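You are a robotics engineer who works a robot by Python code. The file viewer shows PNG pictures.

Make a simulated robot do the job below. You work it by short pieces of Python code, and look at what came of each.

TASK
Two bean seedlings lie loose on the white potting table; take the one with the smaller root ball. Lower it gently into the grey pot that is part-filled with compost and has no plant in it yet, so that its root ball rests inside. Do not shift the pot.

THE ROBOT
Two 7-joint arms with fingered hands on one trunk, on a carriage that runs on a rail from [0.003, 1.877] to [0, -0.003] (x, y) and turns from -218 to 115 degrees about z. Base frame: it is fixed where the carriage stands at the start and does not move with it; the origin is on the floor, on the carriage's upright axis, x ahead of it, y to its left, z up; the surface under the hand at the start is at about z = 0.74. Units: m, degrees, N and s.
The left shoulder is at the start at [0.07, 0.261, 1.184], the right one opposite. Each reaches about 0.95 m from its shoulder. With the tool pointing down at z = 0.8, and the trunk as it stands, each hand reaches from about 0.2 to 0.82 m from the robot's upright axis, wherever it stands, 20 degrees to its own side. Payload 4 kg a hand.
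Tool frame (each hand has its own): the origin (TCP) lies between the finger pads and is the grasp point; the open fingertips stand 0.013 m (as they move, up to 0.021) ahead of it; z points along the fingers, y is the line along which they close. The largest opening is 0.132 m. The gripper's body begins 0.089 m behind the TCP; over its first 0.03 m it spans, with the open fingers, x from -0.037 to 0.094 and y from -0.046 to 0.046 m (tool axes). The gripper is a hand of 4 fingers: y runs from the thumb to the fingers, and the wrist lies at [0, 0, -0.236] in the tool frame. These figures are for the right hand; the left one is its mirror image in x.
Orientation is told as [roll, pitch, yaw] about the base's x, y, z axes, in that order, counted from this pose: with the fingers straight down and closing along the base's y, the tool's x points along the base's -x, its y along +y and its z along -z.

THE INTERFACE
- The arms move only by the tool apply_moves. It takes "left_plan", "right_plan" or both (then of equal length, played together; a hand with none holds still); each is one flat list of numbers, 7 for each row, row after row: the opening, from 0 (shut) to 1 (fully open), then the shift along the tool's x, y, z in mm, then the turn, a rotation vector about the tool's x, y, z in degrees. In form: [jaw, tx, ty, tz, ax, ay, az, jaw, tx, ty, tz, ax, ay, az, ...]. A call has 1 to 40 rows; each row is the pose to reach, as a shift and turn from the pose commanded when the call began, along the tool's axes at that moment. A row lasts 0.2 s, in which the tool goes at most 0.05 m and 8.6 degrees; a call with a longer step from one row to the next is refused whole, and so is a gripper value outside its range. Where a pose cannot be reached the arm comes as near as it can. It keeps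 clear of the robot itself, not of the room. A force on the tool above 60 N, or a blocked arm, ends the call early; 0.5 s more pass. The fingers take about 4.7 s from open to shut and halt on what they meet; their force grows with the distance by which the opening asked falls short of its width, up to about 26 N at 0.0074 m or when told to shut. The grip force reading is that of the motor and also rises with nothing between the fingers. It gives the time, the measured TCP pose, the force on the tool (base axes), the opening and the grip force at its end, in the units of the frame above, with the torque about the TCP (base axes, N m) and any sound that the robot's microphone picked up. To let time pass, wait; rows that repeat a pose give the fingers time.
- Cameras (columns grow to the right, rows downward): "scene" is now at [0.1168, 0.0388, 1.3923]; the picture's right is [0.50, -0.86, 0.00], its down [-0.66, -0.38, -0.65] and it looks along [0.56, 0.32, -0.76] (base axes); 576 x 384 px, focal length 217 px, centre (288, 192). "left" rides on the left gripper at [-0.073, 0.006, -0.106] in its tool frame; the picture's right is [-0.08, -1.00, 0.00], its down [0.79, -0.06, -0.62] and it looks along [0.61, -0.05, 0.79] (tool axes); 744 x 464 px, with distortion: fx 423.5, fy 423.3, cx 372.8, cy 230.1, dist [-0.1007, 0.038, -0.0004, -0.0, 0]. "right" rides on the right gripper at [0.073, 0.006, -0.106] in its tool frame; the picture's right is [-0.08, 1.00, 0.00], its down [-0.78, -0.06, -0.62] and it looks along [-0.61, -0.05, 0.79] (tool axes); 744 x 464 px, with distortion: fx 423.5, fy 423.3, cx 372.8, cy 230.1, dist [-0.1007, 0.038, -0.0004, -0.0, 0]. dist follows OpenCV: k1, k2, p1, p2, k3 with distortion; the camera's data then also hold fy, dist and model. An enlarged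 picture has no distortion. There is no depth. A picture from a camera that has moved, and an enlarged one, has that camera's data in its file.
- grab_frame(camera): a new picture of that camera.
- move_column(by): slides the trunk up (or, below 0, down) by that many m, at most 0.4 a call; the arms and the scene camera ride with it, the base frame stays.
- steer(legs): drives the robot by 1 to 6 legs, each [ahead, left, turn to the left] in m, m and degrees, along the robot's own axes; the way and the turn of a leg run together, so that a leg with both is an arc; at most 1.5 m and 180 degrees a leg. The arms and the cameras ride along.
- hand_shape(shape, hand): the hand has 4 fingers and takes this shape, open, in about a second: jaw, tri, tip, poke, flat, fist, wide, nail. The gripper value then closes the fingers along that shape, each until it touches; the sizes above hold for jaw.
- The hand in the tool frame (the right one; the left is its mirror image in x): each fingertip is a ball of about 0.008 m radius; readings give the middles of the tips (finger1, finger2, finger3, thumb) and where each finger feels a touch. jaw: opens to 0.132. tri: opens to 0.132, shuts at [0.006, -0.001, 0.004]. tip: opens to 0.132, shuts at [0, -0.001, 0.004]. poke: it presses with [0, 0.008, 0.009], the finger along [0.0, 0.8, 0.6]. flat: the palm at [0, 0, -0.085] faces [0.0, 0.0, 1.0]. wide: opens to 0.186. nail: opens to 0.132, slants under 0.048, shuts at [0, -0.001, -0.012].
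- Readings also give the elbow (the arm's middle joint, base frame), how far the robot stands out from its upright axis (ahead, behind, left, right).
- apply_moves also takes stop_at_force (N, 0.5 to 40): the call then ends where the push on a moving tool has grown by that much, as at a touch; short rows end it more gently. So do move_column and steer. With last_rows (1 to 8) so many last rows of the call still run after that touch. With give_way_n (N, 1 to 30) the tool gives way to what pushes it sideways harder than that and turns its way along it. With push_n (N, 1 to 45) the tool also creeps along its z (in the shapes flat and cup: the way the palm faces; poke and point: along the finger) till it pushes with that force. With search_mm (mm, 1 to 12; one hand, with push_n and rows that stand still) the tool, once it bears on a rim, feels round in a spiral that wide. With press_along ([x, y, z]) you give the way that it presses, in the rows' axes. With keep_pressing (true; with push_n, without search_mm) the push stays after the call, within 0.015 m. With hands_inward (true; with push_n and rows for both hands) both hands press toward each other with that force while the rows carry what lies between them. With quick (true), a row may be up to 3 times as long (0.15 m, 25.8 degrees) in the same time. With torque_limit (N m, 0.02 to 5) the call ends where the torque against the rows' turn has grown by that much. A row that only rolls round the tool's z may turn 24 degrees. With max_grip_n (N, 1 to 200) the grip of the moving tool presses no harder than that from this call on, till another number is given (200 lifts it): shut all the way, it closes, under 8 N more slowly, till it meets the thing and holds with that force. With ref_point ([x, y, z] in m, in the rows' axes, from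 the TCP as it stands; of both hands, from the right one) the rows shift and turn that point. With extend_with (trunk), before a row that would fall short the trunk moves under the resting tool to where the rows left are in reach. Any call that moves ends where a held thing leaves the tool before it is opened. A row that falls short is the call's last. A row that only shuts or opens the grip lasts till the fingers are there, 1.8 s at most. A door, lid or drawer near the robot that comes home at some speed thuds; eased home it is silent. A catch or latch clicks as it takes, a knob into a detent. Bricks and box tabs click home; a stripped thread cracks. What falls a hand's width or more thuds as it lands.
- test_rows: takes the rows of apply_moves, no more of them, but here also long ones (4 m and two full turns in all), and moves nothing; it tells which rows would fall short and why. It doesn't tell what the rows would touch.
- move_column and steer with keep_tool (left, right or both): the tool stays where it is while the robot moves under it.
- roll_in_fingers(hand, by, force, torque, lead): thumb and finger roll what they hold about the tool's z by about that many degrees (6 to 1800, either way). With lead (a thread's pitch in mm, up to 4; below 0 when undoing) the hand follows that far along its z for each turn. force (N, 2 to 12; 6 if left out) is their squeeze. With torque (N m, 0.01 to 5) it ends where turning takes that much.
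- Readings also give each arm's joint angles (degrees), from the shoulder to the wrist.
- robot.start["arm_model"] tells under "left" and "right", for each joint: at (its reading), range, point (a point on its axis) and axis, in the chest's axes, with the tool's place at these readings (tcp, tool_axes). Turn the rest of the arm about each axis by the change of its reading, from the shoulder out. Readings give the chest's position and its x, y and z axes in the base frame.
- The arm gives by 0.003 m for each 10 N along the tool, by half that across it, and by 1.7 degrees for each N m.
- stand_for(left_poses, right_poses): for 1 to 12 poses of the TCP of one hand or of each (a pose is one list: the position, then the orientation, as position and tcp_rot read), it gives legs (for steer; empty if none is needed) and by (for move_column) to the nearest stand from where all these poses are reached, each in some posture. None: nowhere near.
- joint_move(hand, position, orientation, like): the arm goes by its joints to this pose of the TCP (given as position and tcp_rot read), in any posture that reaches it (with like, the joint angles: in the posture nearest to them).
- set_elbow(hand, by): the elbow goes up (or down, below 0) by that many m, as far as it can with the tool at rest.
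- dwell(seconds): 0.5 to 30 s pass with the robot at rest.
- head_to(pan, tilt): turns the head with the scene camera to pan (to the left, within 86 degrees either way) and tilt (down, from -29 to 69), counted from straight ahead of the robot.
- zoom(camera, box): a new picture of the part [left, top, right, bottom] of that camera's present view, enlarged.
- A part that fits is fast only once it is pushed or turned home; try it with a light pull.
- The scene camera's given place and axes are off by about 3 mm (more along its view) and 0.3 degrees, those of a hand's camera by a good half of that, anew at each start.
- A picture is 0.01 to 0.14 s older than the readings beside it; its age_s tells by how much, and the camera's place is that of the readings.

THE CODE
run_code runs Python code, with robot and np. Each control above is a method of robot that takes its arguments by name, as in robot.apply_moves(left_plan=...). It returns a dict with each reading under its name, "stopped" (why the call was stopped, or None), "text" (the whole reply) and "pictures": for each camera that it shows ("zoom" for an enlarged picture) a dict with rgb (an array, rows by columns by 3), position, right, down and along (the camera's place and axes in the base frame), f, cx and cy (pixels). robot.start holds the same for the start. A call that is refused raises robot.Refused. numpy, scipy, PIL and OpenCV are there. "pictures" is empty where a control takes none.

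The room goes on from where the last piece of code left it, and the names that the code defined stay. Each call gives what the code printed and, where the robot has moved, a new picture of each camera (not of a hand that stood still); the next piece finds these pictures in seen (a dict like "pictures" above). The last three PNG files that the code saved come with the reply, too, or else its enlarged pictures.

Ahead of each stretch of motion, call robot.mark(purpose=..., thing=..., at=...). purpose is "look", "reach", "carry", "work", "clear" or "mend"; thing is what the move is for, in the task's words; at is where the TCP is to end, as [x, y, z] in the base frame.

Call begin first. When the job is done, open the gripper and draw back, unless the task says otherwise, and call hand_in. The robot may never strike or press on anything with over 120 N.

Request:
begin()

```text
The code runs in /workdir/runs/start0.
clock: 0.0
left_position: [0.4378, 0.2071, 1.124]
left_tcp_rot: [-0.1, 0.0, 0.2]
left_ft_force: [-0.2, 0.8, -0.6]
left_torque: [-0.02, -0.03, 0.05]
left_width: 0.1318
left_gripper_force: 0.1
left_shape: jaw
left_fingertips: [[-0.0232, 0.0736, 0.0053], [0.0001, 0.0745, 0.0051], [0.0237, 0.0744, 0.0054], [0.0004, -0.0758, 0.0035]]
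left_joint angles: [105.0, 46.3, -80.3, 108.6, -73.1, 105.7, -24.4]
left_elbow: [0.336, 0.5085, 1.2621]
right_position: [0.4561, -0.1597, 1.0858]
right_tcp_rot: [0.0, 0.0, 0.0]
right_ft_force: [0.4, -0.2, -1.6]
right_torque: [0.02, -0.01, 0.02]
right_width: 0.1321
right_gripper_force: 0.1
right_shape: jaw
right_fingertips: [[0.0236, 0.0733, 0.005], [-0.0004, 0.0739, 0.0047], [-0.0227, 0.0739, 0.005], [-0.0001, -0.0755, 0.0036]]
right_joint angles: [100.2, 41.0, -75.3, 128.5, 109.7, -101.6, 0.5]
right_elbow: [0.3654, -0.483, 1.2451]
trunk travel left (down, up): [-0.661, 0.279]
robot x, y, heading: [-0.0009, -0.0012, -0.1]
stands out: [0.546, 0.218, 2.088, 0.556]
chest position: [-0.0008, -0.0001, 1.1834]
chest axes: [[1.0, 0.0, 0.0], [0.0, 1.0, 0.0], [0.0, 0.0, 1.0]]
head pan, tilt: [30.2, 49.7]
at 0 s; pictures: scene, right, left
```

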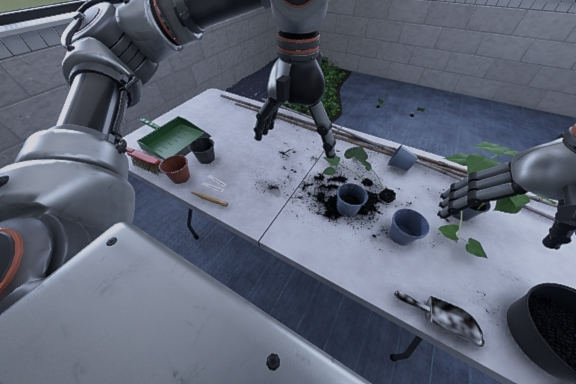

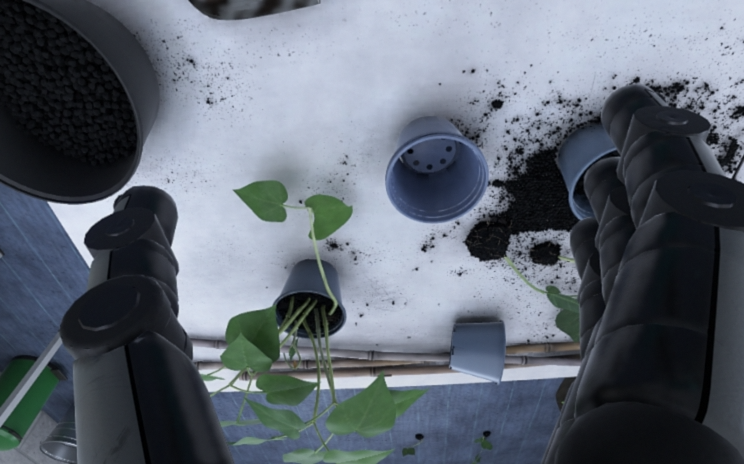

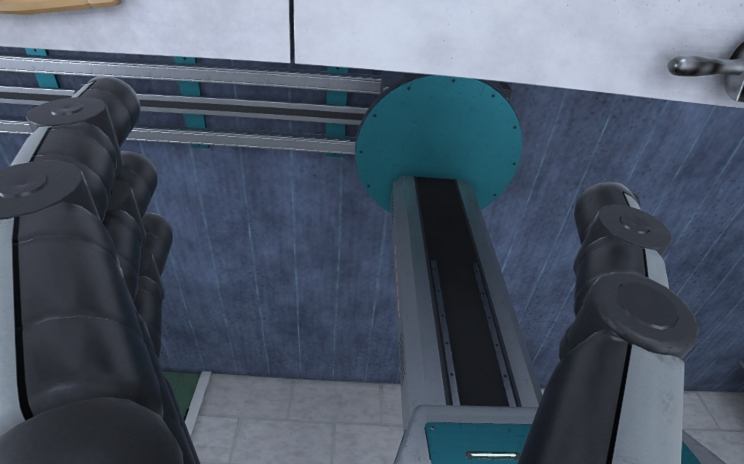

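```python
print(robot.start.keys())
for k,v in robot.start['pictures'].items():
    print(k, {a:b for a,b in v.items() if a!='rgb'})
print(robot.start['arm_model'])
z1=robot.zoom(camera='scene', box=[290,130,440,250])
z2=robot.zoom(camera='scene', box=[312,140,408,220])
z3=robot.zoom(camera='right', box=[440,170,640,350])
print(z1['text'])
```

```text
dict_keys(['stopped', 'text', 'clock', 'left_position', 'left_tcp_rot', 'left_ft_force', 'left_torque', 'left_width', 'left_gripper_force', 'left_shape', 'left_fingertips', 'left_joint angles', 'left_elbow', 'right_position', 'right_tcp_rot', 'right_ft_force', 'right_torque', 'right_width', 'right_gripper_force', 'right_shape', 'right_fingertips', 'right_joint angles', 'right_elbow', 'trunk travel left (down, up)', 'robot x, y, heading', 'stands out', 'chest position', 'chest axes', 'head pan, tilt', 'pictures', 'arm_model'])
scene {'position': array([0.1168, 0.0388, 1.3923]), 'right': array([ 0.5024, -0.8646,  0.    ]), 'down': array([-0.6597, -0.3834, -0.6464]), 'along': array([ 0.5589,  0.3248, -0.763 ]), 'f': 216.8, 'cx': 288.0, 'cy': 192.0, 'age_s': 0.032}
right {'position': array([ 0.3837, -0.1549,  1.1903]), 'right': array([0.0775, 0.997 , 0.0017]), 'down': array([ 0.7843, -0.062 ,  0.6173]), 'along': array([ 0.6155, -0.0465, -0.7867]), 'f': 423.5, 'cx': 372.8, 'cy': 230.1, 'fy': 423.3, 'dist': array([-0.1007,  0.038 , -0.0004, -0.    ,  0.    ]), 'model': 'radial', 'age_s': 0.05}
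left {'position': array([0.5111, 0.2126, 1.2292]), 'right': array([ 7.990e-02, -9.968e-01, -2.000e-04]), 'down': array([-0.7852, -0.0631,  0.6159]), 'along': array([-0.614 , -0.0491, -0.7878]), 'f': 423.5, 'cx': 372.8, 'cy': 230.1, 'fy': 423.3, 'dist': array([-0.1007,  0.038 , -0.0004, -0.    ,  0.    ]), 'model': 'radial', 'age_s': 0.032}
{'left': {'at': [105.02, 46.27, -80.32, 108.57, -73.05, 105.71, -24.35], 'range': [[-66.0, 170.0], [-23.0, 147.0], [-147.0, 147.0], [2.0, 144.0], [-164.0, 164.0], [-115.0, 115.0], [-172.0, 172.0]], 'point': [[0.07, 0.1879, 0.0], [0.07, 0.261, 0.0], [0.1446, 0.3418, 0.02], [0.339, 0.5089, 0.0776], [0.4073, 0.4309, 0.1152], [0.4379, 0.2073, 0.1762], [0.4379, 0.2072, 0.1212]], 'axis': [[0.0, -1.0, 0.0], [-0.2592, 0.0, 0.9658], [-0.6676, -0.7226, -0.1792], [0.3728, -0.1162, -0.9206], [-0.3983, 0.8761, -0.2718], [0.9104, 0.4138, -0.0002], [-0.0002, 0.001, 1.0]], 'slides': [False, False, False, False, False, False, False], 'tcp': [0.4379, 0.2071, -0.0601], 'tool_axes': [[-1.0, -0.0016, -0.0002], [-0.0016, 1.0, -0.001], [0.0002, -0.001, -1.0]]}, 'right': {'at': [100.24, 41.02, -75.27, 128.46, 109.73, -101.56, 0.47], 'range': [[-66.0, 170.0], [-23.0, 147.0], [-147.0, 147.0], [2.0, 144.0], [-164.0, 164.0], [-115.0, 115.0], [-172.0, 172.0]], 'point': [[0.07, -0.1879, 0.0], [0.07, -0.261, 0.0], [0.153, -0.3344, 0.015], [0.3648, -0.4827, 0.0613], [0.3935, -0.381, 0.0929], [0.4564, -0.1604, 0.1381], [0.4564, -0.1604, 0.0831]], 'axis': [[0.0, -1.0, 0.0], [0.1777, 0.0, -0.9841], [0.7425, -0.6563, 0.1341], [-0.3361, -0.1919, 0.9221], [-0.0081, 0.9796, 0.2009], [1.0, 0.0082, 0.0], [0.0, 0.0005, -1.0]], 'slides': [False, False, False, False, False, False, False], 'tcp': [0.4564, -0.1603, -0.0983], 'tool_axes': [[-1.0, 0.0, 0.0], [0.0, 1.0, 0.0005], [0.0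, 0.0005, -1.0]]}}
3.20 times; it has an f, cx and cy of its own
at 0 s; pictures: 002_zoom.png, 003_zoom.png, 004_zoom.png
```

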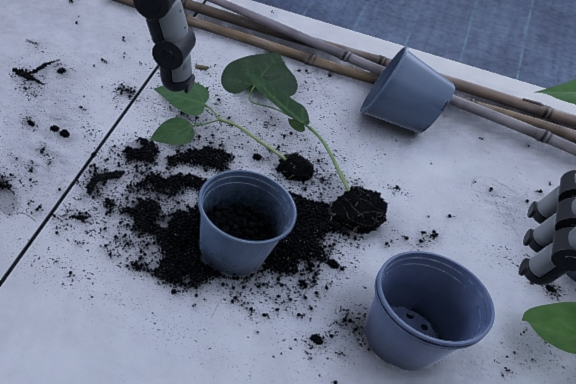

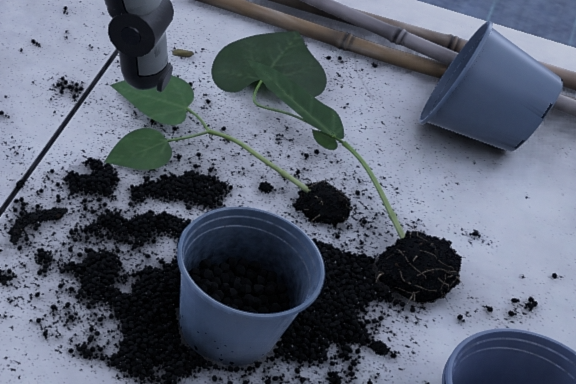

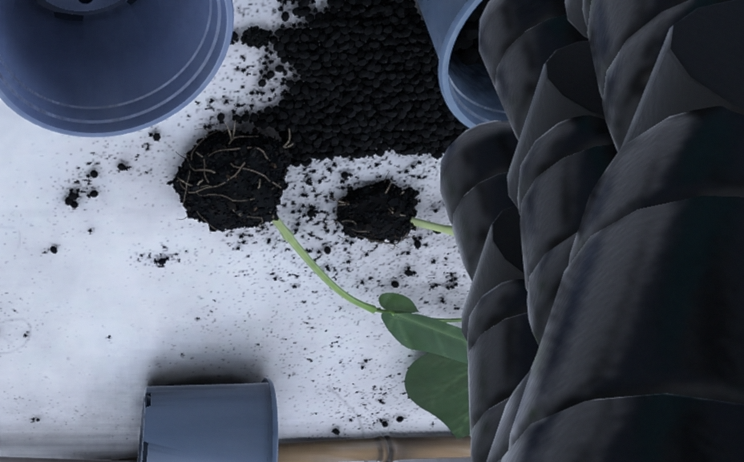

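```python
from PIL import Image
import cv2
def ray(p,u,v):
    if 'dist' in p and p.get('dist') is not None:
        K=np.array([[p['f'],0,p['cx']],[0,p.get('fy',p['f']),p['cy']],[0,0,1]])
        x,y=cv2.undistortPoints(np.array([[[u,v]]],float),K,np.array(p['dist']))[0,0]
    else:
        x=(u-p['cx'])/p['f']; y=(v-p['cy'])/p.get('fy',p['f'])
    d=np.array(p['along'])+x*np.array(p['right'])+y*np.array(p['down'])
    return np.array(p['position']),d/np.linalg.norm(d)
def onz(p,u,v,z):
    o,d=ray(p,u,v); return o+d*(z-o[2])/d[2]
def tri(*obs):
    A=np.zeros((3,3));b=np.zeros(3);R=[]
    for p,u,v in obs:
        o,d=ray(p,u,v);M=np.eye(3)-np.outer(d,d);A+=M;b+=M@o;R.append((o,M))
    X=np.linalg.solve(A,b)
    return X.round(4),[round(float(np.linalg.norm(M@(X-o))),4) for o,M in R]
def proj(p,X):
    d=np.array(X)-p['position'];z=d@p['along']
    x=d@p['right']/z;y=d@p['down']/z
    if p.get('dist') is not None:
        k1,k2,p1,p2,k3=p['dist'];r=x*x+y*y
        s=1+k1*r+k2*r*r
        x,y=x*s+2*p1*x*y+p2*(r+2*x*x),y*s+p1*(r+2*y*y)+2*p2*x*y
    return np.array([p['cx']+p['f']*x,p['cy']+p.get('fy',p['f'])*y])
Z1=z1['pictures']['zoom'];Z2=z2['pictures']['zoom'];Z3=z3['pictures']['zoom']
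print({a:b for a,b in Z2.items() if a!='rgb'})
print('small ball',tri((Z2,323,203),(Z3,378,211)))
print('big ball',tri((Z2,419,267),(Z3,233,178)))
print('small stem base',tri((Z2,307,189),(Z3,414,222)))
print('big stem base',tri((Z2,403,235),(Z3,277,222)))
print('big stem node',tri((Z2,342,141),(Z3,377,309)))
print('crumb',tri((Z2,475,234),(Z3,160,261)), tri((Z2,554,276),(Z3,53,249)))
Z4=robot.zoom(camera='scene', box=[340,160,400,200])['pictures']['zoom']
Z5=robot.zoom(camera='right', box=[500,212,624,290])['pictures']['zoom']
Z6=robot.zoom(camera='scene', box=[130,100,280,220])['pictures']['zoom']
```

```text
{'position': array([0.1168, 0.0388, 1.3923]), 'right': array([ 0.5024, -0.8646,  0.    ]), 'down': array([-0.6597, -0.3834, -0.6464]), 'along': array([ 0.5589,  0.3248, -0.763 ]), 'f': 1040.5, 'cx': -57.6, 'cy': 249.6, 'age_s': 0.032}
small ball (array([0.7944, 0.0611, 0.7459]), [0.0017, 0.0017])
big ball (array([ 0.7567, -0.0256,  0.7536]), [0.0017, 0.0017])
small stem base (array([0.794 , 0.0774, 0.7559]), [0.0009, 0.0009])
big stem base (array([ 0.7737, -0.0045,  0.7678]), [0.0015, 0.0015])
big stem node (array([0.8628, 0.0684, 0.7579]), [0.0017, 0.0017])
crumb (array([ 0.8329, -0.0588,  0.737 ]), [0.0017, 0.0017]) (array([ 0.8155, -0.1231,  0.7396]), [0.0018, 0.0018])
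at 0 s; pictures: 005_zoom.png, 006_zoom.png, 007_zoom.png
```

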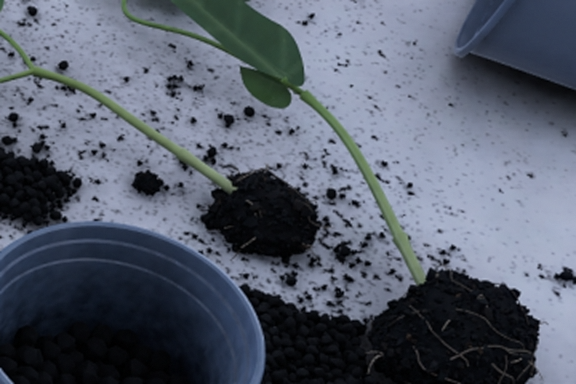

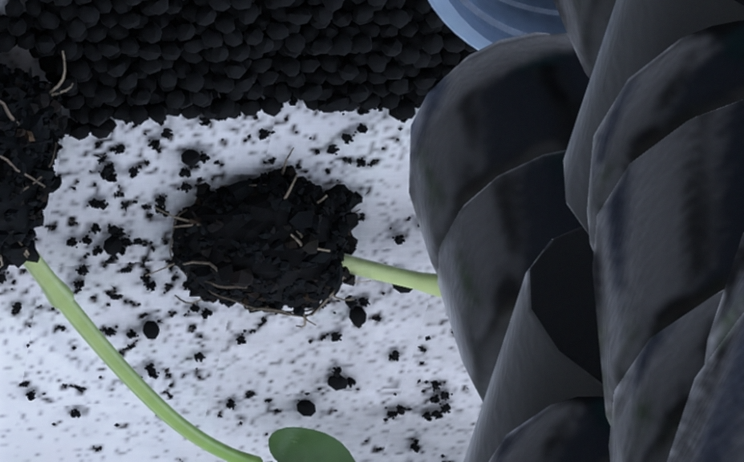

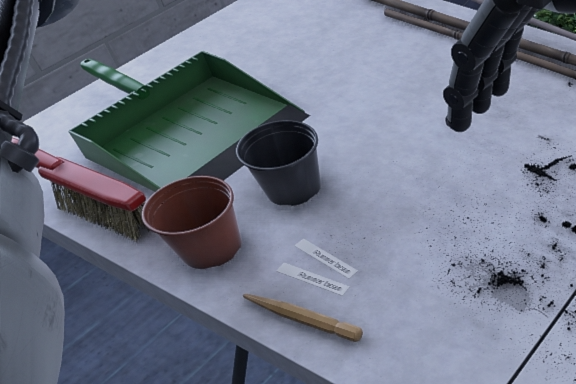

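```python
Z7=robot.zoom(camera='scene', box=[322,178,382,218])['pictures']['zoom']
Z8=robot.zoom(camera='right', box=[500,110,700,235])['pictures']['zoom']
Z9=robot.zoom(camera='scene', box=[316,140,376,180])['pictures']['zoom']
for Z in (Z7,Z8,Z9): print(Z['f'],Z['cx'],Z['cy'],Z['rgb'].shape)
```

```text
2081.0 -326.4 134.4 (384, 576, 3)
1447.7 -438.7 438.7 (462, 744, 3)
2081.0 -268.8 499.2 (384, 576, 3)
at 0 s; pictures: 008_zoom.png, 009_zoom.png, 010_zoom.png
```

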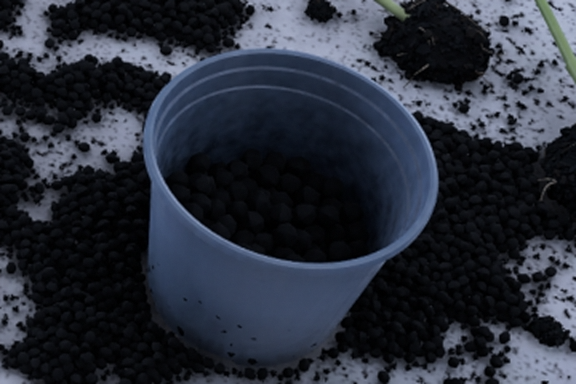

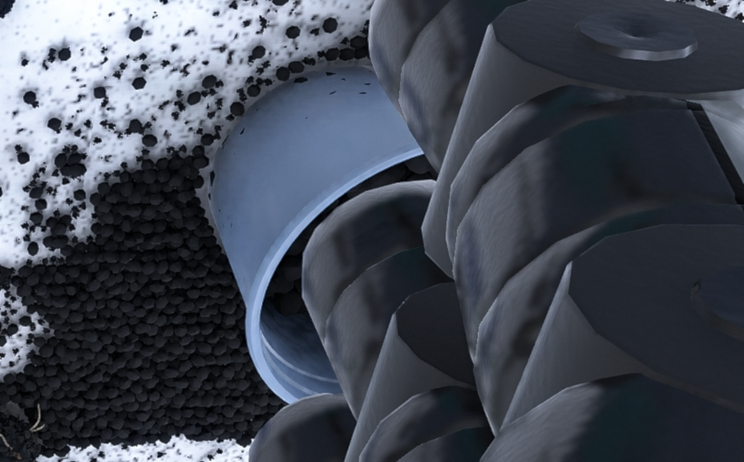

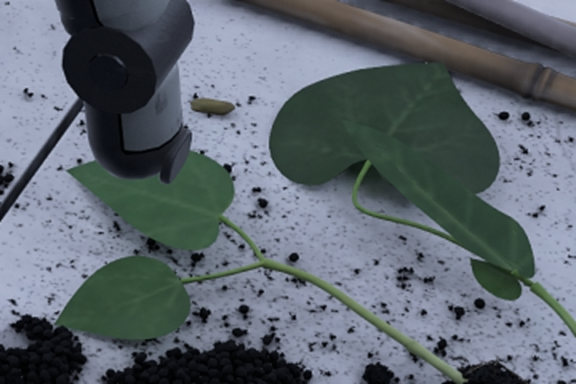

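```python
from scipy.optimize import least_squares
from scipy.spatial.transform import Rotation as Rot
rim7=[(144,140),(152,104),(180,72),(225,52),(275,48),(330,60),(385,91),(422,132),(438,180),(428,218),(398,251),(360,265),(310,270),(250,258),(200,231),(160,187)]
rim8=[(246,330),(253,282),(280,235),(330,193),(380,164),(420,148),(255,368),(275,395)]
def res(q):
    r=[]
    for Z,pts in((Z7,rim7),(Z8,rim8)):
        for u,v in pts:
            X=onz(Z,u,v,q[2]); r.append(np.hypot(X[0]-q[0],X[1]-q[1])-q[3])
    return r
s=least_squares(res,[0.68,0.07,0.82,0.05]);print(s.x,np.round(s.fun,4))
for z in (0.81,0.82,0.83):
    P=np.array([onz(Z7,u,v,z) for u,v in rim7]); s2=least_squares(lambda q:np.hypot(P[:,0]-q[0],P[:,1]-q[1])-q[2],[.68,.07,.05]);print(z,s2.x,np.abs(s2.fun).max())
P=np.array([onz(Z7,u,v,0.737) for u,v in [(149,290),(165,325),(200,352),(245,366),(290,364),(325,342)]]+[onz(Z8,u,v,0.737) for u,v in [(211,195),(220,145),(250,103),(300,74),(350,66)]])
s2=least_squares(lambda q:np.hypot(P[:,0]-q[0],P[:,1]-q[1])-q[2],[.68,.07,.05]);print('base',s2.x,s2.fun.round(4))
# stem
for n,(u,v) in dict(base=(462,380),mid=(350,302),node=(265,263),l1=(222,218),l1tip=(68,170),l2=(183,280),l2tip=(56,322),bigleaf=(271,140),bigleaf2=(310,184),bignode=(530,282)).items():
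    print(n,onz(Z9,u,v,0.745).round(3),onz(Z9,u,v,0.765).round(3))
for n,(u,v) in dict(l=(174,245),r=(358,235),t=(270,170),b=(275,312)).items():
    print(n,onz(Z5,u,v,0.752).round(3))
for n,(u,v) in dict(l=(205,222),r=(320,215),t=(262,171),b=(270,257)).items():
    print(n,onz(Z4,u,v,0.752).round(3))
R0=robot.start['pictures']['right'];S0=robot.start['pictures']['scene']
print('empty pot',tri((Z1,434,299),(R0,437,177)))
print('planted',onz(R0,310,315,0.82), 'leaf',tri((S0,487,257),(R0,234,190)))
print('lying pot',tri((Z1,405,47),(R0,503,382)))
print(robot.start['text'])
```

```text
[0.63906584 0.08723601 0.81907164 0.05157742] [ 0.      0.0002  0.0003  0.0006  0.0007  0.0003 -0.0005 -0.0005  0.0001
 -0.0001  0.0003 -0.0005 -0.0004 -0.0005 -0.0007 -0.0008 -0.0003  0.0011
  0.0018  0.0005  0.0001  0.0002 -0.0009 -0.0012]
0.81 [0.64770463 0.08815156 0.05231054] 0.0006821197801709714
0.82 [0.63858725 0.08730403 0.0514122 ] 0.0006704055443344931
0.83 [0.62946988 0.0864565  0.05051386] 0.0006586912973133435
base [0.63733271 0.08706936 0.03489787] [ 0.0004  0.     -0.0009 -0.001   0.0002  0.0012 -0.0009 -0.0005  0.0007
  0.0005  0.0002]
base [0.806 0.077 0.745] [0.785 0.076 0.765]
mid [0.828 0.135 0.745] [0.806 0.132 0.765]
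node [0.833 0.176 0.745] [0.811 0.172 0.765]
l1 [0.851 0.204 0.745] [0.828 0.199 0.765]
l1tip [0.846 0.279 0.745] [0.824 0.272 0.765]
l2 [0.804 0.204 0.745] [0.783 0.199 0.765]
l2tip [0.751 0.242 0.745] [0.731 0.236 0.765]
bigleaf [0.915 0.204 0.745] [0.89  0.199 0.765]
bigleaf2 [0.894 0.177 0.745] [0.87  0.173 0.765]
bignode [0.88  0.069 0.745] [0.857 0.069 0.765]
l [0.786 0.035 0.752]
r [0.787 0.079 0.752]
t [0.764 0.054 0.752]
b [0.811 0.063 0.752]
l [0.774 0.08  0.752]
r [0.802 0.04  0.752]
t [0.815 0.069 0.752]
b [0.768 0.051 0.752]
empty pot (array([ 0.607 , -0.1066,  0.8282]), [0.0017, 0.0017])
planted [ 0.80986861 -0.27108022  0.82      ] leaf (array([ 0.6184, -0.3207,  0.8069]), [0.0028, 0.0028])
lying pot (array([ 9.735e-01, -4.000e-04,  8.376e-01]), [0.0027, 0.0027])
clock: 0.0
left_position: [0.4378, 0.2071, 1.124]
left_tcp_rot: [-0.1, 0.0, 0.2]
left_ft_force: [-0.2, 0.8, -0.6]
left_torque: [-0.02, -0.03, 0.05]
left_width: 0.1318
left_gripper_force: 0.1
left_shape: jaw
left_fingertips: [[-0.0232, 0.0736, 0.0053], [0.0001, 0.0745, 0.0051], [0.0237, 0.0744, 0.0054], [0.0004, -0.0758, 0.0035]]
left_joint angles: [105.0, 46.3, -80.3, 108.6, -73.1, 105.7, -24.4]
left_elbow: [0.336, 0.5085, 1.2621]
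right_position: [0.4561, -0.1597, 1.0858]
right_tcp_rot: [0.0, 0.0, 0.0]
right_ft_force: [0.4, -0.2, -1.6]
right_torque: [0.02, -0.01, 0.02]
right_width: 0.1321
right_gripper_force: 0.1
right_shape: jaw
right_fingertips: [[0.0236, 0.0733, 0.005], [-0.0004, 0.0739, 0.0047], [-0.0227, 0.0739, 0.005], [-0.0001, -0.0755, 0.0036]]
right_joint angles: [100.2, 41.0, -75.3, 128.5, 109.7, -101.6, 0.5]
right_elbow: [0.3654, -0.483, 1.2451]
trunk travel left (down, up): [-0.661, 0.279]
robot x, y, heading: [-0.0009, -0.0012, -0.1]
stands out: [0.546, 0.218, 2.088, 0.556]
chest position: [-0.0008, -0.0001, 1.1834]
chest axes: [[1.0, 0.0, 0.0], [0.0, 1.0, 0.0], [0.0, 0.0, 1.0]]
head pan, tilt: [30.2, 49.7]
at 0 s; pictures: none, as the robot has not moved
```

```python
Z10=robot.zoom(camera='scene', box=[396,130,576,270])['pictures']['zoom']
Z11=robot.zoom(camera='right', box=[160,160,500,464])['pictures']['zoom']
```

```text
at 0 s; pictures: 011_zoom.png, 012_zoom.png
```

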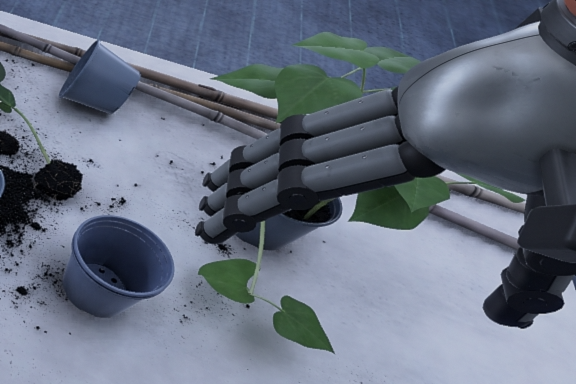

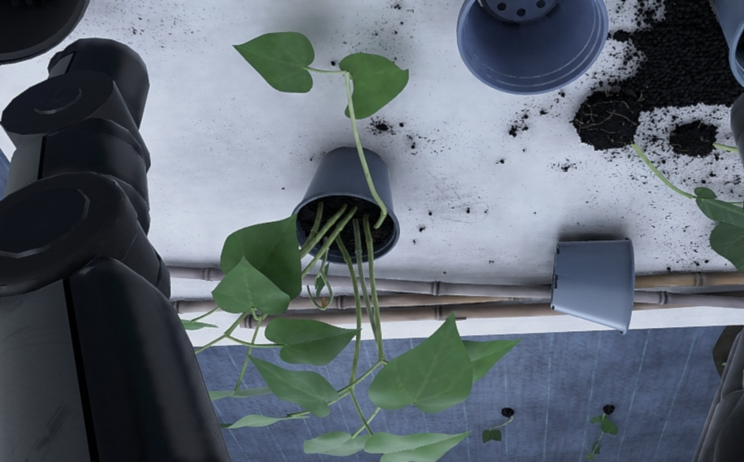

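```python
PC=np.array([0.6382,0.0872])
def rin(z): return 0.0338+(z-0.737)/(0.082)*(0.0475-0.0338)
for u,v in [(168,178),(200,156),(255,152),(300,160),(340,182),(365,215),(370,245)]:
    for z in np.arange(0.815,0.74,-0.001):
        X=onz(Z7,u,v,z)
        if np.hypot(*(X[:2]-PC))>rin(z) and z<0.805:
            print((u,v),X.round(3));break
print('cotyledon',tri((Z9,497,280),(Z3,398,302)))
print('big leaf edge',tri((Z9,498,165),(Z3,405,385)))
# big stem: epipolar matching of polylines
def match(Za,pa,Zb,pb):
    pb=np.array(pb,float);t=np.linspace(0,len(pb)-1,200)
    Q=np.c_[np.interp(t,range(len(pb)),pb[:,0]),np.interp(t,range(len(pb)),pb[:,1])]
    for u,v in pa:
        o1,d1=ray(Za,u,v);best=[]
        for q in Q:
            o2,d2=ray(Zb,*q);n=np.cross(d1,d2);n/=np.linalg.norm(n)
            best.append((o2-o1)@n)
        best=np.array(best)
        yield best,Q,(u,v)
o1,d1=ray(Z2,403,235);o2,d2=ray(Z3,277,222);n=np.cross(d1,d2);off=(o2-o1)@n/np.linalg.norm(n);print(off)
for b,Q,(u,v) in match(Z4,[(405,245),(380,195),(355,150),(325,113)],Z3,[(277,222),(300,252),(325,280),(350,298),(377,309)]):
    i=np.argmin(abs(b-off));print(tri((Z4,u,v),(Zb:=Z3,*Q[i])))
for b,Q,(u,v) in match(Z4,[(232,187),(215,176),(200,166),(185,157)],Z5,[(345,262),(380,271),(440,286)]):
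    i=np.argmin(abs(b-off));print('small',Q[i],tri((Z4,u,v),(Z5,*Q[i])))
def enh(Z,name,g=0.55,sc=2,box=None):
    a=Z['rgb'] if box is None else Z['rgb'][box[1]:box[3],box[0]:box[2]]
    a=(255*(a/255.)**g).astype(np.uint8)
    Image.fromarray(a).resize((a.shape[1]*sc,a.shape[0]*sc),Image.LANCZOS).save(name)
enh(Z7,'a.png');enh(Z4,'b.png',sc=4,box=(150,120,370,290));enh(Z5,'c.png',sc=3,box=(130,120,450,350))
```

```text
(168, 178) [0.644 0.127 0.776]
(200, 156) [0.661 0.121 0.775]
(255, 152) [0.675 0.103 0.774]
(300, 160) [0.679 0.087 0.775]
(340, 182) [0.675 0.07  0.776]
(365, 215) [0.664 0.057 0.776]
(370, 245) [0.654 0.051 0.773]
cotyledon (array([0.8613, 0.0817, 0.7543]), [0.0015, 0.0015])
big leaf edge (array([0.9491, 0.1052, 0.746 ]), [0.0006, 0.0006])
0.0029847565983029123
(array([0.7903, 0.0058, 0.7658]), [0.0015, 0.0015])
(array([0.8134, 0.0219, 0.7654]), [0.0014, 0.0014])
(array([0.8286, 0.038 , 0.7704]), [0.0015, 0.0015])
(array([0.8337, 0.0548, 0.7795]), [0.0015, 0.0015])
small [395.9798995  274.99497487] (array([0.7741, 0.0756, 0.7778]), [0.0015, 0.0015])
small [424.32160804 282.08040201] (array([0.7785, 0.0837, 0.776 ]), [0.0015, 0.0015])
small [440. 286.] (array([0.7861, 0.0912, 0.7705]), [0.001, 0.001])
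small [440. 286.] (array([0.7997, 0.0991, 0.7581]), [0.0002, 0.0002])
at 0 s; pictures: a.png, b.png, c.png
```

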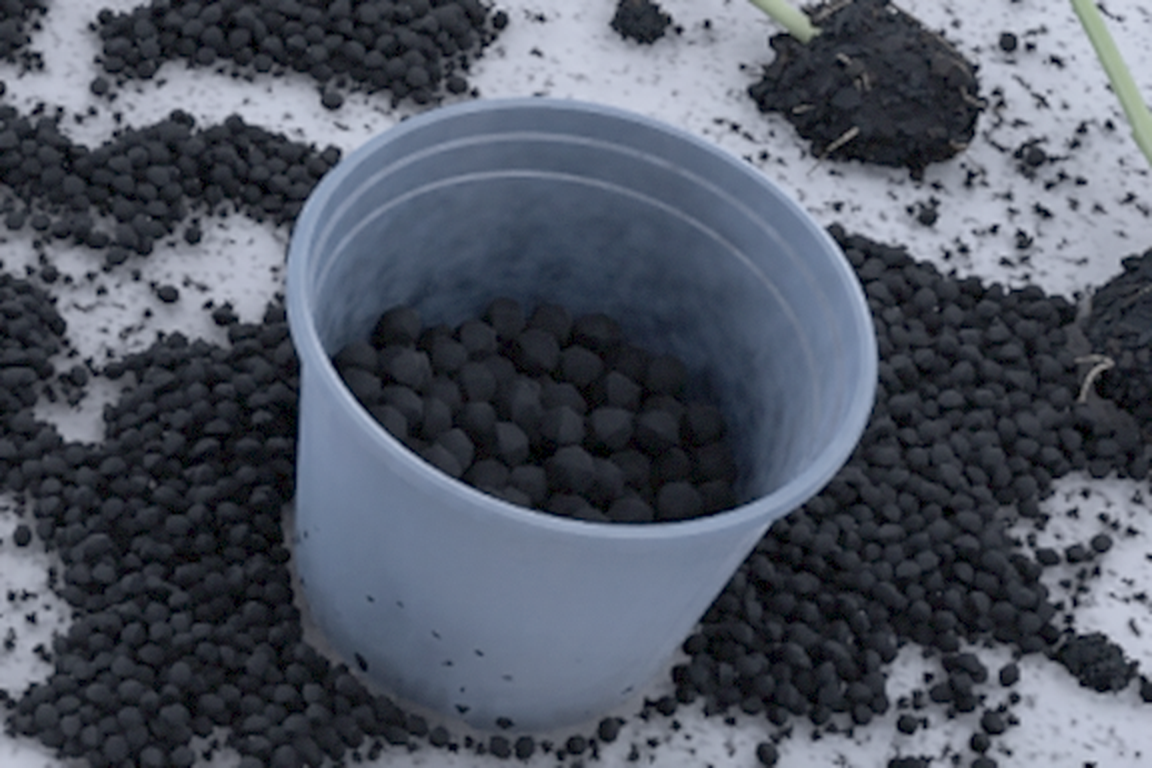

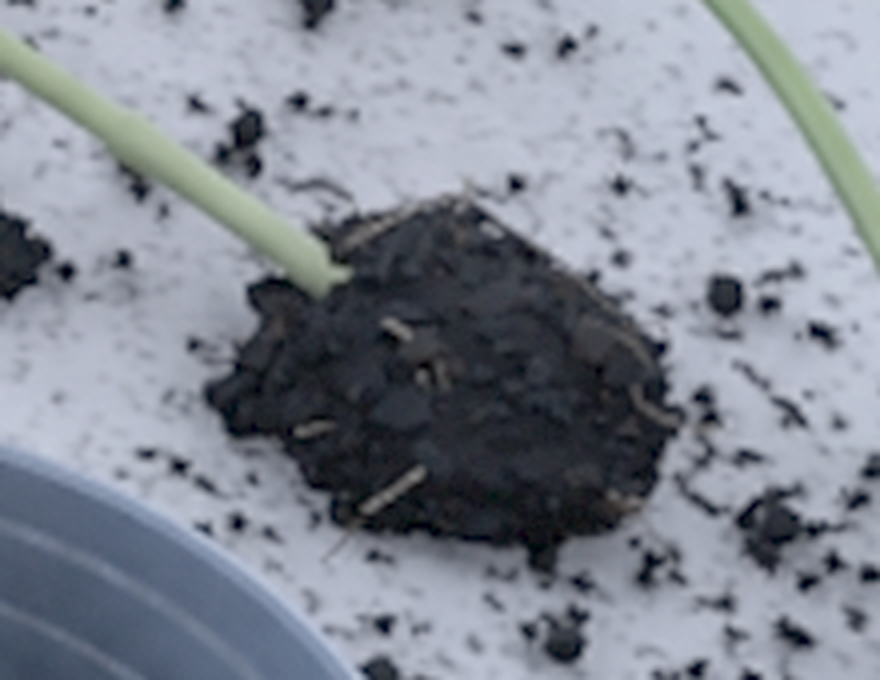

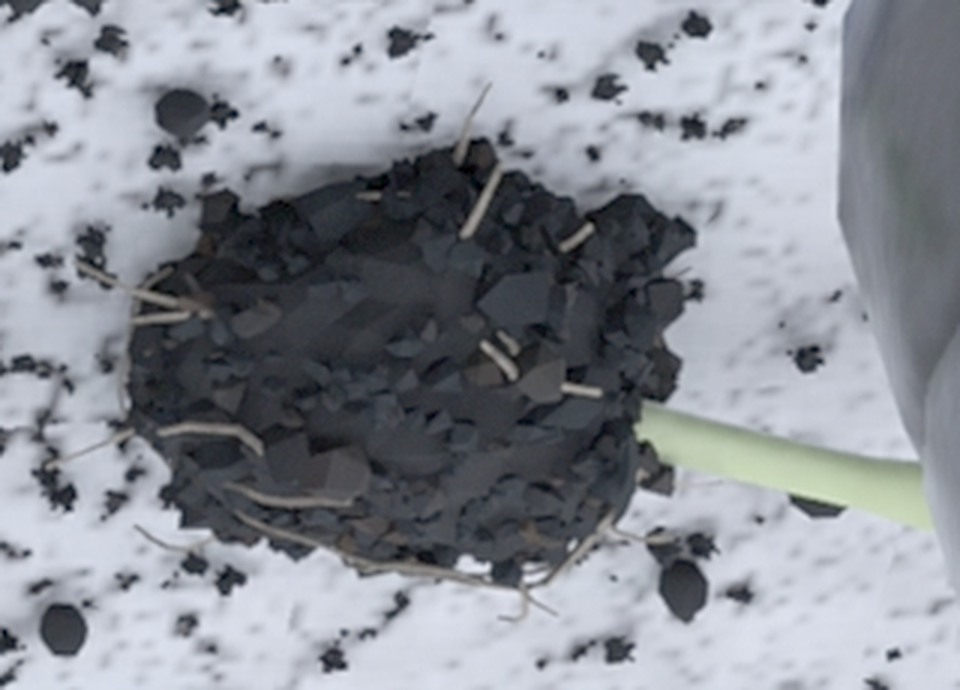

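```python
R0m=np.diag([-1.,1,-1])
def Rm(rpy): return Rot.from_euler('xyz',rpy,degrees=True).as_matrix()@R0m
def rpy(R): return Rot.from_matrix(R@R0m.T).as_euler('xyz',degrees=True)
Rg=Rm([0,0,-103]); print(Rg.round(2))
Rp=Rg@Rot.from_rotvec([0,75,0],degrees=True).as_matrix(); print(Rp.round(2), rpy(Rp))
poses=[[0.805,0.12,0.76,*rpy(Rg)],[0.805,0.12,0.90,*rpy(Rg)],[0.638,0.095,0.95,*rpy(Rp)],[0.638,0.095,0.85,*rpy(Rp)]]
r=robot.stand_for(right_poses=[[float(x) for x in p] for p in poses]);print(r['text'])
L0=robot.start['pictures']['left']
print('wall',onz(L0,300,380,0),onz(L0,560,388,0),'table edge',onz(L0,295,62,0.737),onz(L0,700,105,0.737))
AM=robot.start['arm_model']['right']
def fk(q):
    R=np.eye(3);t=np.zeros(3);pts=[]
    for i in range(7):
        a=np.array(AM['axis'][i]);p=np.array(AM['point'][i]);pts.append(R@p+t)
        Ri=Rot.from_rotvec(a*np.radians(q[i]-AM['at'][i])).as_matrix()
        t=t+R@(p-Ri@p);R=R@Ri
    return R@np.array(AM['tcp'])+t,R@np.array(AM['tool_axes']).T,pts
def ik(p,R,h,q0):
    H=Rot.from_euler('z',h,degrees=True).as_matrix();pc=H.T@(np.array(p)-[0,0,1.1834]);Rc=H.T@R
    lo,hi=np.array(AM['range']).T
    f=lambda q:np.r_[(fk(q)[0]-pc)*1000,Rot.from_matrix(fk(q)[1]@Rc.T).as_rotvec(degrees=True)*3,(q-q0)*0.02]
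    s=least_squares(f,q0,bounds=(lo,hi));return s.x,np.abs(s.fun[:6]).max(),H@fk(s.x)[2][3]+[0,0,1.1834]
for h in (35,40,45,50):
    q=np.array(AM['at']);print(h)
    for p in [poses[1],poses[0],poses[2],poses[3]]:
        q,e,el=ik(p[:3],Rm(p[3:]),h,q);print('  ',q.round(0),round(e,2),el.round(2))
```

```text
[[ 0.22  0.97  0.  ]
 [ 0.97 -0.22  0.  ]
 [ 0.    0.   -1.  ]]
[[ 0.06  0.97  0.22]
 [ 0.25 -0.22  0.94]
 [ 0.97  0.   -0.26]] [   0.   75. -103.]
legs: [[0.0, 0.0, 60.0]]
by: -0.1
wall [-1.46535105  0.43454569  0.        ] [-1.45353168 -0.9668062   0.        ] table edge [0.36326051 0.28994368 0.737     ] [ 0.35870625 -0.21115843  0.737     ]
35
   [ 86.  34. -90.  64.  88. -86.  78.] 0.01 [ 0.58 -0.14  1.16]
   [ 74.  28. -92.  52.  85. -74.  73.] 0.0 [ 0.56 -0.11  1.09]
   [ -3.  43.   1. 129.  69. -43.  71.] 0.02 [ 0.37 -0.37  0.91]
   [ -6.  39.  -3. 119.  76. -36.  54.] 0.01 [ 0.34 -0.36  0.89]
40
   [ 85.  44. -89.  72.  87. -87.  81.] 0.01 [ 0.59 -0.15  1.16]
   [ 73.  39. -91.  62.  84. -74.  78.] 0.0 [ 0.58 -0.12  1.09]
   [  84.   88. -106.  128.  146.    5.   22.] 0.14 [ 0.49 -0.41  1.17]
   [  69.   80. -111.  122.  102.   22.   55.] 0.04 [ 0.52 -0.38  1.14]
45
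   [ 84.  53. -88.  79.  87. -87.  84.] 0.01 [ 0.61 -0.16  1.16]
   [ 72.  48. -91.  70.  83. -73.  81.] 0.0 [ 0.6  -0.14  1.1 ]
   [ 62.  96. -90. 133. 123.  10.  42.] 0.07 [ 0.49 -0.41  1.19]
   [ 52.  87. -98. 124.  98.  25.  57.] 0.02 [ 0.52 -0.37  1.15]
50
   [ 83.  63. -88.  85.  87. -86.  86.] 0.01 [ 0.61 -0.17  1.16]
   [ 71.  57. -91.  77.  84. -71.  83.] 0.0 [ 0.61 -0.14  1.11]
   [  69.  104. -101.  136.  110.   13.   52.] 0.04 [ 0.49 -0.4   1.2 ]
   [  60.   93. -111.  126.   95.   30.   60.] 0.01 [ 0.53 -0.35  1.17]
at 0 s; pictures: scene
```

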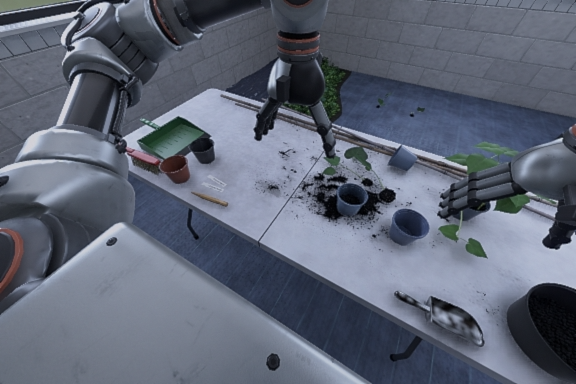

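```python
print(tri((Z10,213,78),(Z11,520,340)),tri((Z10,293,44),(Z11,470,432)))
robot.mark(purpose='reach',thing='bean seedling with the smaller root ball',at=[0.805,0.12,0.76])
r=robot.steer(legs=[[0,0,40]]);print(r['stopped'])
r=robot.head_to(pan=-35,tilt=46);print(r['text'])
```

```text
(array([ 0.8271, -0.1256,  0.9292]), [0.002, 0.002]) (array([ 0.8211, -0.1675,  0.9991]), [0.0019, 0.0019])
None
clock: 4.1
left_position: [0.1992, 0.4412, 1.1238]
left_tcp_rot: [-0.1, 0.0, 40.5]
left_ft_force: [0.0, 0.4, -0.1]
left_torque: [-0.02, 0.05, 0.01]
left_width: 0.1318
left_gripper_force: 0.2
left_shape: jaw
left_fingertips: [[-0.0232, 0.0736, 0.0053], [0.0001, 0.0745, 0.0051], [0.0237, 0.0744, 0.0054], [0.0004, -0.0758, 0.0035]]
left_joint angles: [105.0, 46.3, -80.3, 108.6, -73.1, 105.7, -24.4]
left_elbow: [-0.0682, 0.6084, 1.2608]
right_position: [0.4518, 0.1731, 1.0856]
right_tcp_rot: [0.0, 0.1, 40.3]
right_ft_force: [-0.4, 0.9, 0.5]
right_torque: [-0.04, 0.0, -0.01]
right_width: 0.1321
right_gripper_force: 0.1
right_shape: jaw
right_fingertips: [[0.0236, 0.0733, 0.005], [-0.0004, 0.0739, 0.0047], [-0.0227, 0.0739, 0.005], [-0.0001, -0.0755, 0.0036]]
right_joint angles: [100.2, 41.0, -75.3, 128.5, 109.7, -101.6, 0.5]
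right_elbow: [0.5944, -0.1325, 1.2472]
trunk travel left (down, up): [-0.661, 0.279]
robot x, y, heading: [0.0006, -0.0018, 40.2]
stands out: [1.446, 0.231, 1.668, 0.556]
chest position: [-0.0008, -0.0001, 1.1834]
chest axes: [[0.7625, 0.6469, 0.0], [-0.6469, 0.7625, 0.0], [0.0, 0.0, 1.0]]
head pan, tilt: [-34.9, 45.9]
at 4 s; pictures: scene, right, left
```

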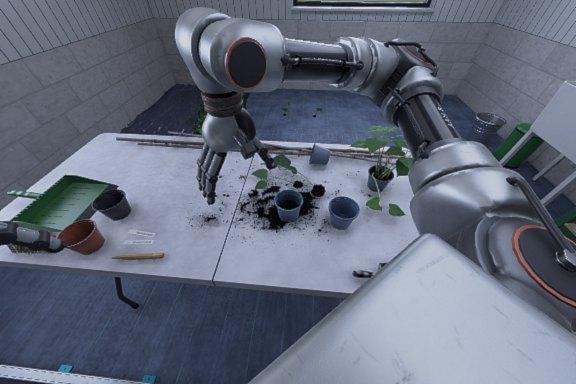

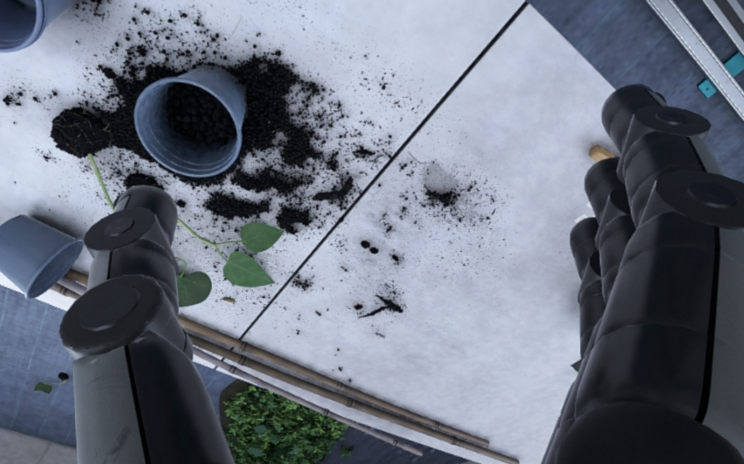

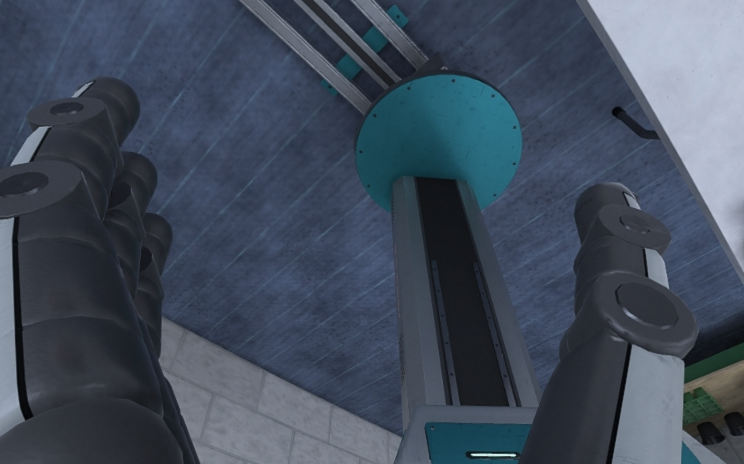

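```python
last=r
R1=seen['right'];S1=seen['scene']
Y1=robot.zoom(camera='right', box=[110,165,310,290])['pictures']['zoom']
Y2=robot.zoom(camera='right', box=[90,58,290,183])['pictures']['zoom']
Y3=robot.zoom(camera='scene', box=[250,155,310,195])['pictures']['zoom']
print(S1['position'])
```

```text
[0.1184 0.04   1.3976]
at 4 s; pictures: 018_zoom.png, 019_zoom.png, 020_zoom.png
```

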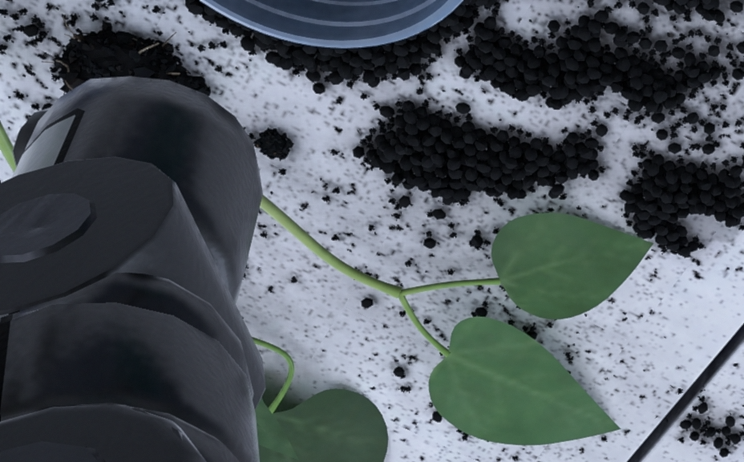

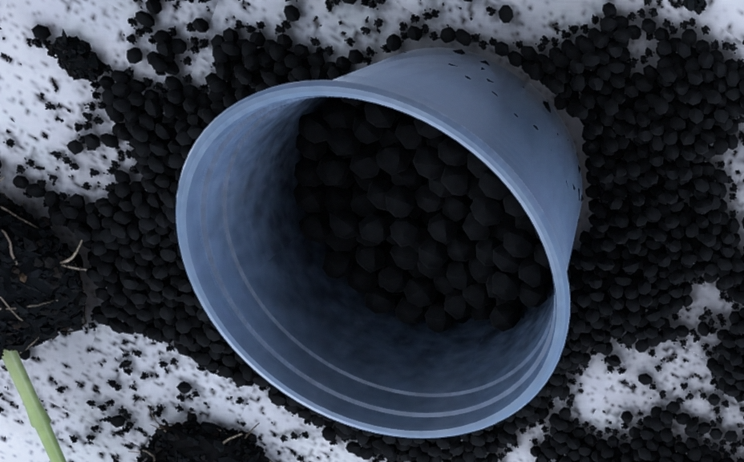

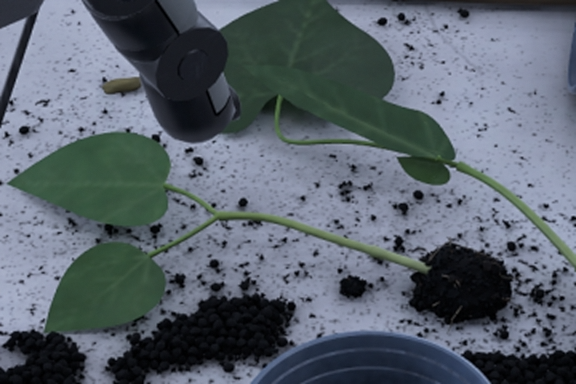

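```python
print('node',tri((Y1,402,293),(Y3,218,216)))
print('l1',tri((Y1,447,353),(Y3,166,186)),tri((Y1,620,429),(Y3,8,183)))
print('l2',tri((Y1,499,281),(Y3,150,255)),tri((Y1,652,243),(Y3,46,331)))
print('crumb',tri((Y1,274,144),(Y3,353,286)),tri((Y1,367,302),(Y3,243,203)))
print('bigbase',tri((Y2,10,352),(Z3,277,222)),tri((Y2,10,352),(Z2,403,235)))
print('big petiole',tri((Y1,272,410),(Y3,280,97)))
for b,Q,(u,v) in match(Y1,[(264,203),(290,226),(320,251),(350,271),(380,286)],Y3,[(428,269),(380,253),(340,240),(300,226),(260,217),(218,216)]):
    i=np.argmin(abs(b));print(tri((Y1,u,v),(Y3,*Q[i])), onz(Y1,u,v,0.755).round(4))
rimY=[(176,215),(190,152),(240,100),(315,81),(400,95),(480,138),(540,205),(568,280),(563,350),(520,409),(440,437),(350,427),(270,383),(205,312)]
def res(q):
    r=[]
    for Z,pts in((Z7,rim7),(Z8,rim8),(Y2,rimY)):
        for u,v in pts:
            X=onz(Z,u,v,q[2]); r.append(np.hypot(X[0]-q[0],X[1]-q[1])-q[3])
    return r
s=least_squares(res,[0.68,0.07,0.82,0.05]);print(s.x,np.abs(s.fun).max())
from scipy.spatial.transform import Slerp
def pose(r): return np.array(r['right_position']),Rm(r['right_tcp_rot'])
def rows(p0,Ra,traj):
    out=[]
    for j,p,R in traj:
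        out+= [float(j),*map(float,Ra.T@(np.array(p)-p0)*1000),*map(float,Rot.from_matrix(Ra.T@R).as_rotvec(degrees=True))]
    return out
def ease(n,k=3):
    w=np.array([min(1,(i+1)/(k+0.),(n-i)/(k+0.)) for i in range(n)]);return np.cumsum(w)/w.sum()
def bez(P,t):
    P=[np.array(p,float) for p in P]
    while len(P)>1: P=[a+(b-a)*t for a,b in zip(P,P[1:])]
    return P[0]
def slerp(Ra,Rb,t): return Ra@Rot.from_rotvec(Rot.from_matrix(Ra.T@Rb).as_rotvec()*t).as_matrix()
def steps(p0,Ra,traj):
    P=[p0]+[t[1] for t in traj];Rs=[Ra]+[t[2] for t in traj]
    return max(np.linalg.norm(a-b) for a,b in zip(P,P[1:])),max(np.degrees(Rot.from_matrix(a.T@b).magnitude()) for a,b in zip(Rs,Rs[1:]))
```

```text
node (array([0.7841, 0.1679, 0.7881]), [0.0001, 0.0001])
l1 (array([0.7925, 0.1913, 0.7966]), [0.0005, 0.0005]) (array([0.8131, 0.2674, 0.7741]), [0.0016, 0.0016])
l2 (array([0.7667, 0.195 , 0.7792]), [0.0008, 0.0008]) (array([0.7351, 0.2361, 0.7599]), [0.0011, 0.0011])
crumb (array([0.7697, 0.1076, 0.7648]), [0.0003, 0.0003]) (array([0.8073, 0.1605, 0.7759]), [0.0002, 0.0002])
bigbase (array([ 0.7655, -0.0062,  0.7722]), [0.0045, 0.0045]) (array([ 0.7516, -0.0026,  0.7842]), [0.0022, 0.0022])
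big petiole (array([0.8661, 0.151 , 0.7893]), [0.0004, 0.0004])
(array([0.7679, 0.115 , 0.7945]), [0.0, 0.0]) [0.8053 0.1135 0.755 ]
(array([0.7749, 0.1254, 0.7917]), [0.0, 0.0]) [0.81  0.125 0.755]
(array([0.788 , 0.1377, 0.7829]), [0.0, 0.0]) [0.8149 0.1382 0.755 ]
(array([0.7871, 0.1494, 0.7863]), [0.0, 0.0]) [0.8176 0.1509 0.755 ]
(array([0.7951, 0.1611, 0.7785]), [0.0, 0.0]) [0.818  0.1628 0.755 ]
[0.6341416  0.08617525 0.82335973 0.05137509] 0.002277318613496941
at 4 s; pictures: none, as the robot has not moved
```

```python
p0,Ra=pose(last)
Rg=Rm([0,0,-108]);pp=np.array([0.808,0.122,0.86])
traj=[(max(0.3,1-0.7*(i+1)/19),bez([p0,[0.78,0.125,1.0],pp],t),slerp(Ra,Rg,t)) for i,t in enumerate(ease(21))]
print(steps(p0,Ra,traj))
pl=rows(p0,Ra,traj)
t=robot.test_rows(right_plan=pl);print(t['text'])
```

```text
(np.float64(0.03374748636220285), np.float64(7.80526380989978))
every row is in reach
right fingertips at the last pose, as now bent (base frame): [[0.886, 0.121, 0.856], [0.879, 0.099, 0.855], [0.872, 0.077, 0.855], [0.737, 0.145, 0.856]]
at 4 s; pictures: scene
```

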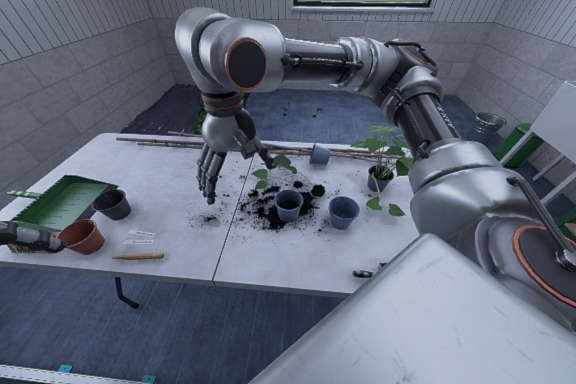

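```python
robot.mark(purpose='reach',thing='bean seedling with the smaller root ball',at=[0.808,0.122,0.76])
last=robot.apply_moves(right_plan=pl);print(last['text'])
cmd=(pp.copy(),Rg.copy())
```

```text
clock: 8.8
left_position: [0.1992, 0.4406, 1.1235]
left_tcp_rot: [-0.1, 0.0, 40.5]
left_ft_force: [-0.7, -0.1, -0.4]
left_torque: [0.04, 0.01, -0.03]
left_width: 0.1318
left_gripper_force: 0.0
left_shape: jaw
left_fingertips: [[-0.0232, 0.0736, 0.0053], [0.0001, 0.0745, 0.0051], [0.0237, 0.0744, 0.0054], [0.0004, -0.0758, 0.0035]]
left_joint angles: [105.0, 46.3, -80.3, 108.6, -73.1, 105.7, -24.3]
left_elbow: [-0.0682, 0.6084, 1.2608]
right_position: [0.8081, 0.1222, 0.8615]
right_tcp_rot: [0.0, -0.1, -108.1]
right_ft_force: [0.1, -0.3, 0.1]
right_torque: [0.01, 0.01, 0.02]
right_width: 0.0378
right_gripper_force: 0.1
right_shape: jaw
right_fingertips: [[0.0235, 0.027, 0.0046], [0.0004, 0.0269, 0.0051], [-0.0227, 0.0272, 0.0049], [0.0004, -0.0277, 0.0027]]
right_joint angles: [80.2, 43.2, -87.3, 70.2, 84.5, -83.8, 85.6]
right_elbow: [0.5931, -0.1438, 1.1357]
right joints allow a turn about the tool's z of: [80.0, -250.0]
trunk travel left (down, up): [-0.661, 0.279]
robot x, y, heading: [0.0006, -0.0018, 40.2]
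stands out: [1.446, 0.231, 1.668, 0.562]
chest position: [-0.0007, 0.0001, 1.1839]
chest axes: [[0.7625, 0.6469, -0.0001], [-0.6469, 0.7625, -0.0001], [0.0, 0.0001, 1.0]]
head pan, tilt: [-34.9, 45.9]
at 9 s; pictures: scene, right
```

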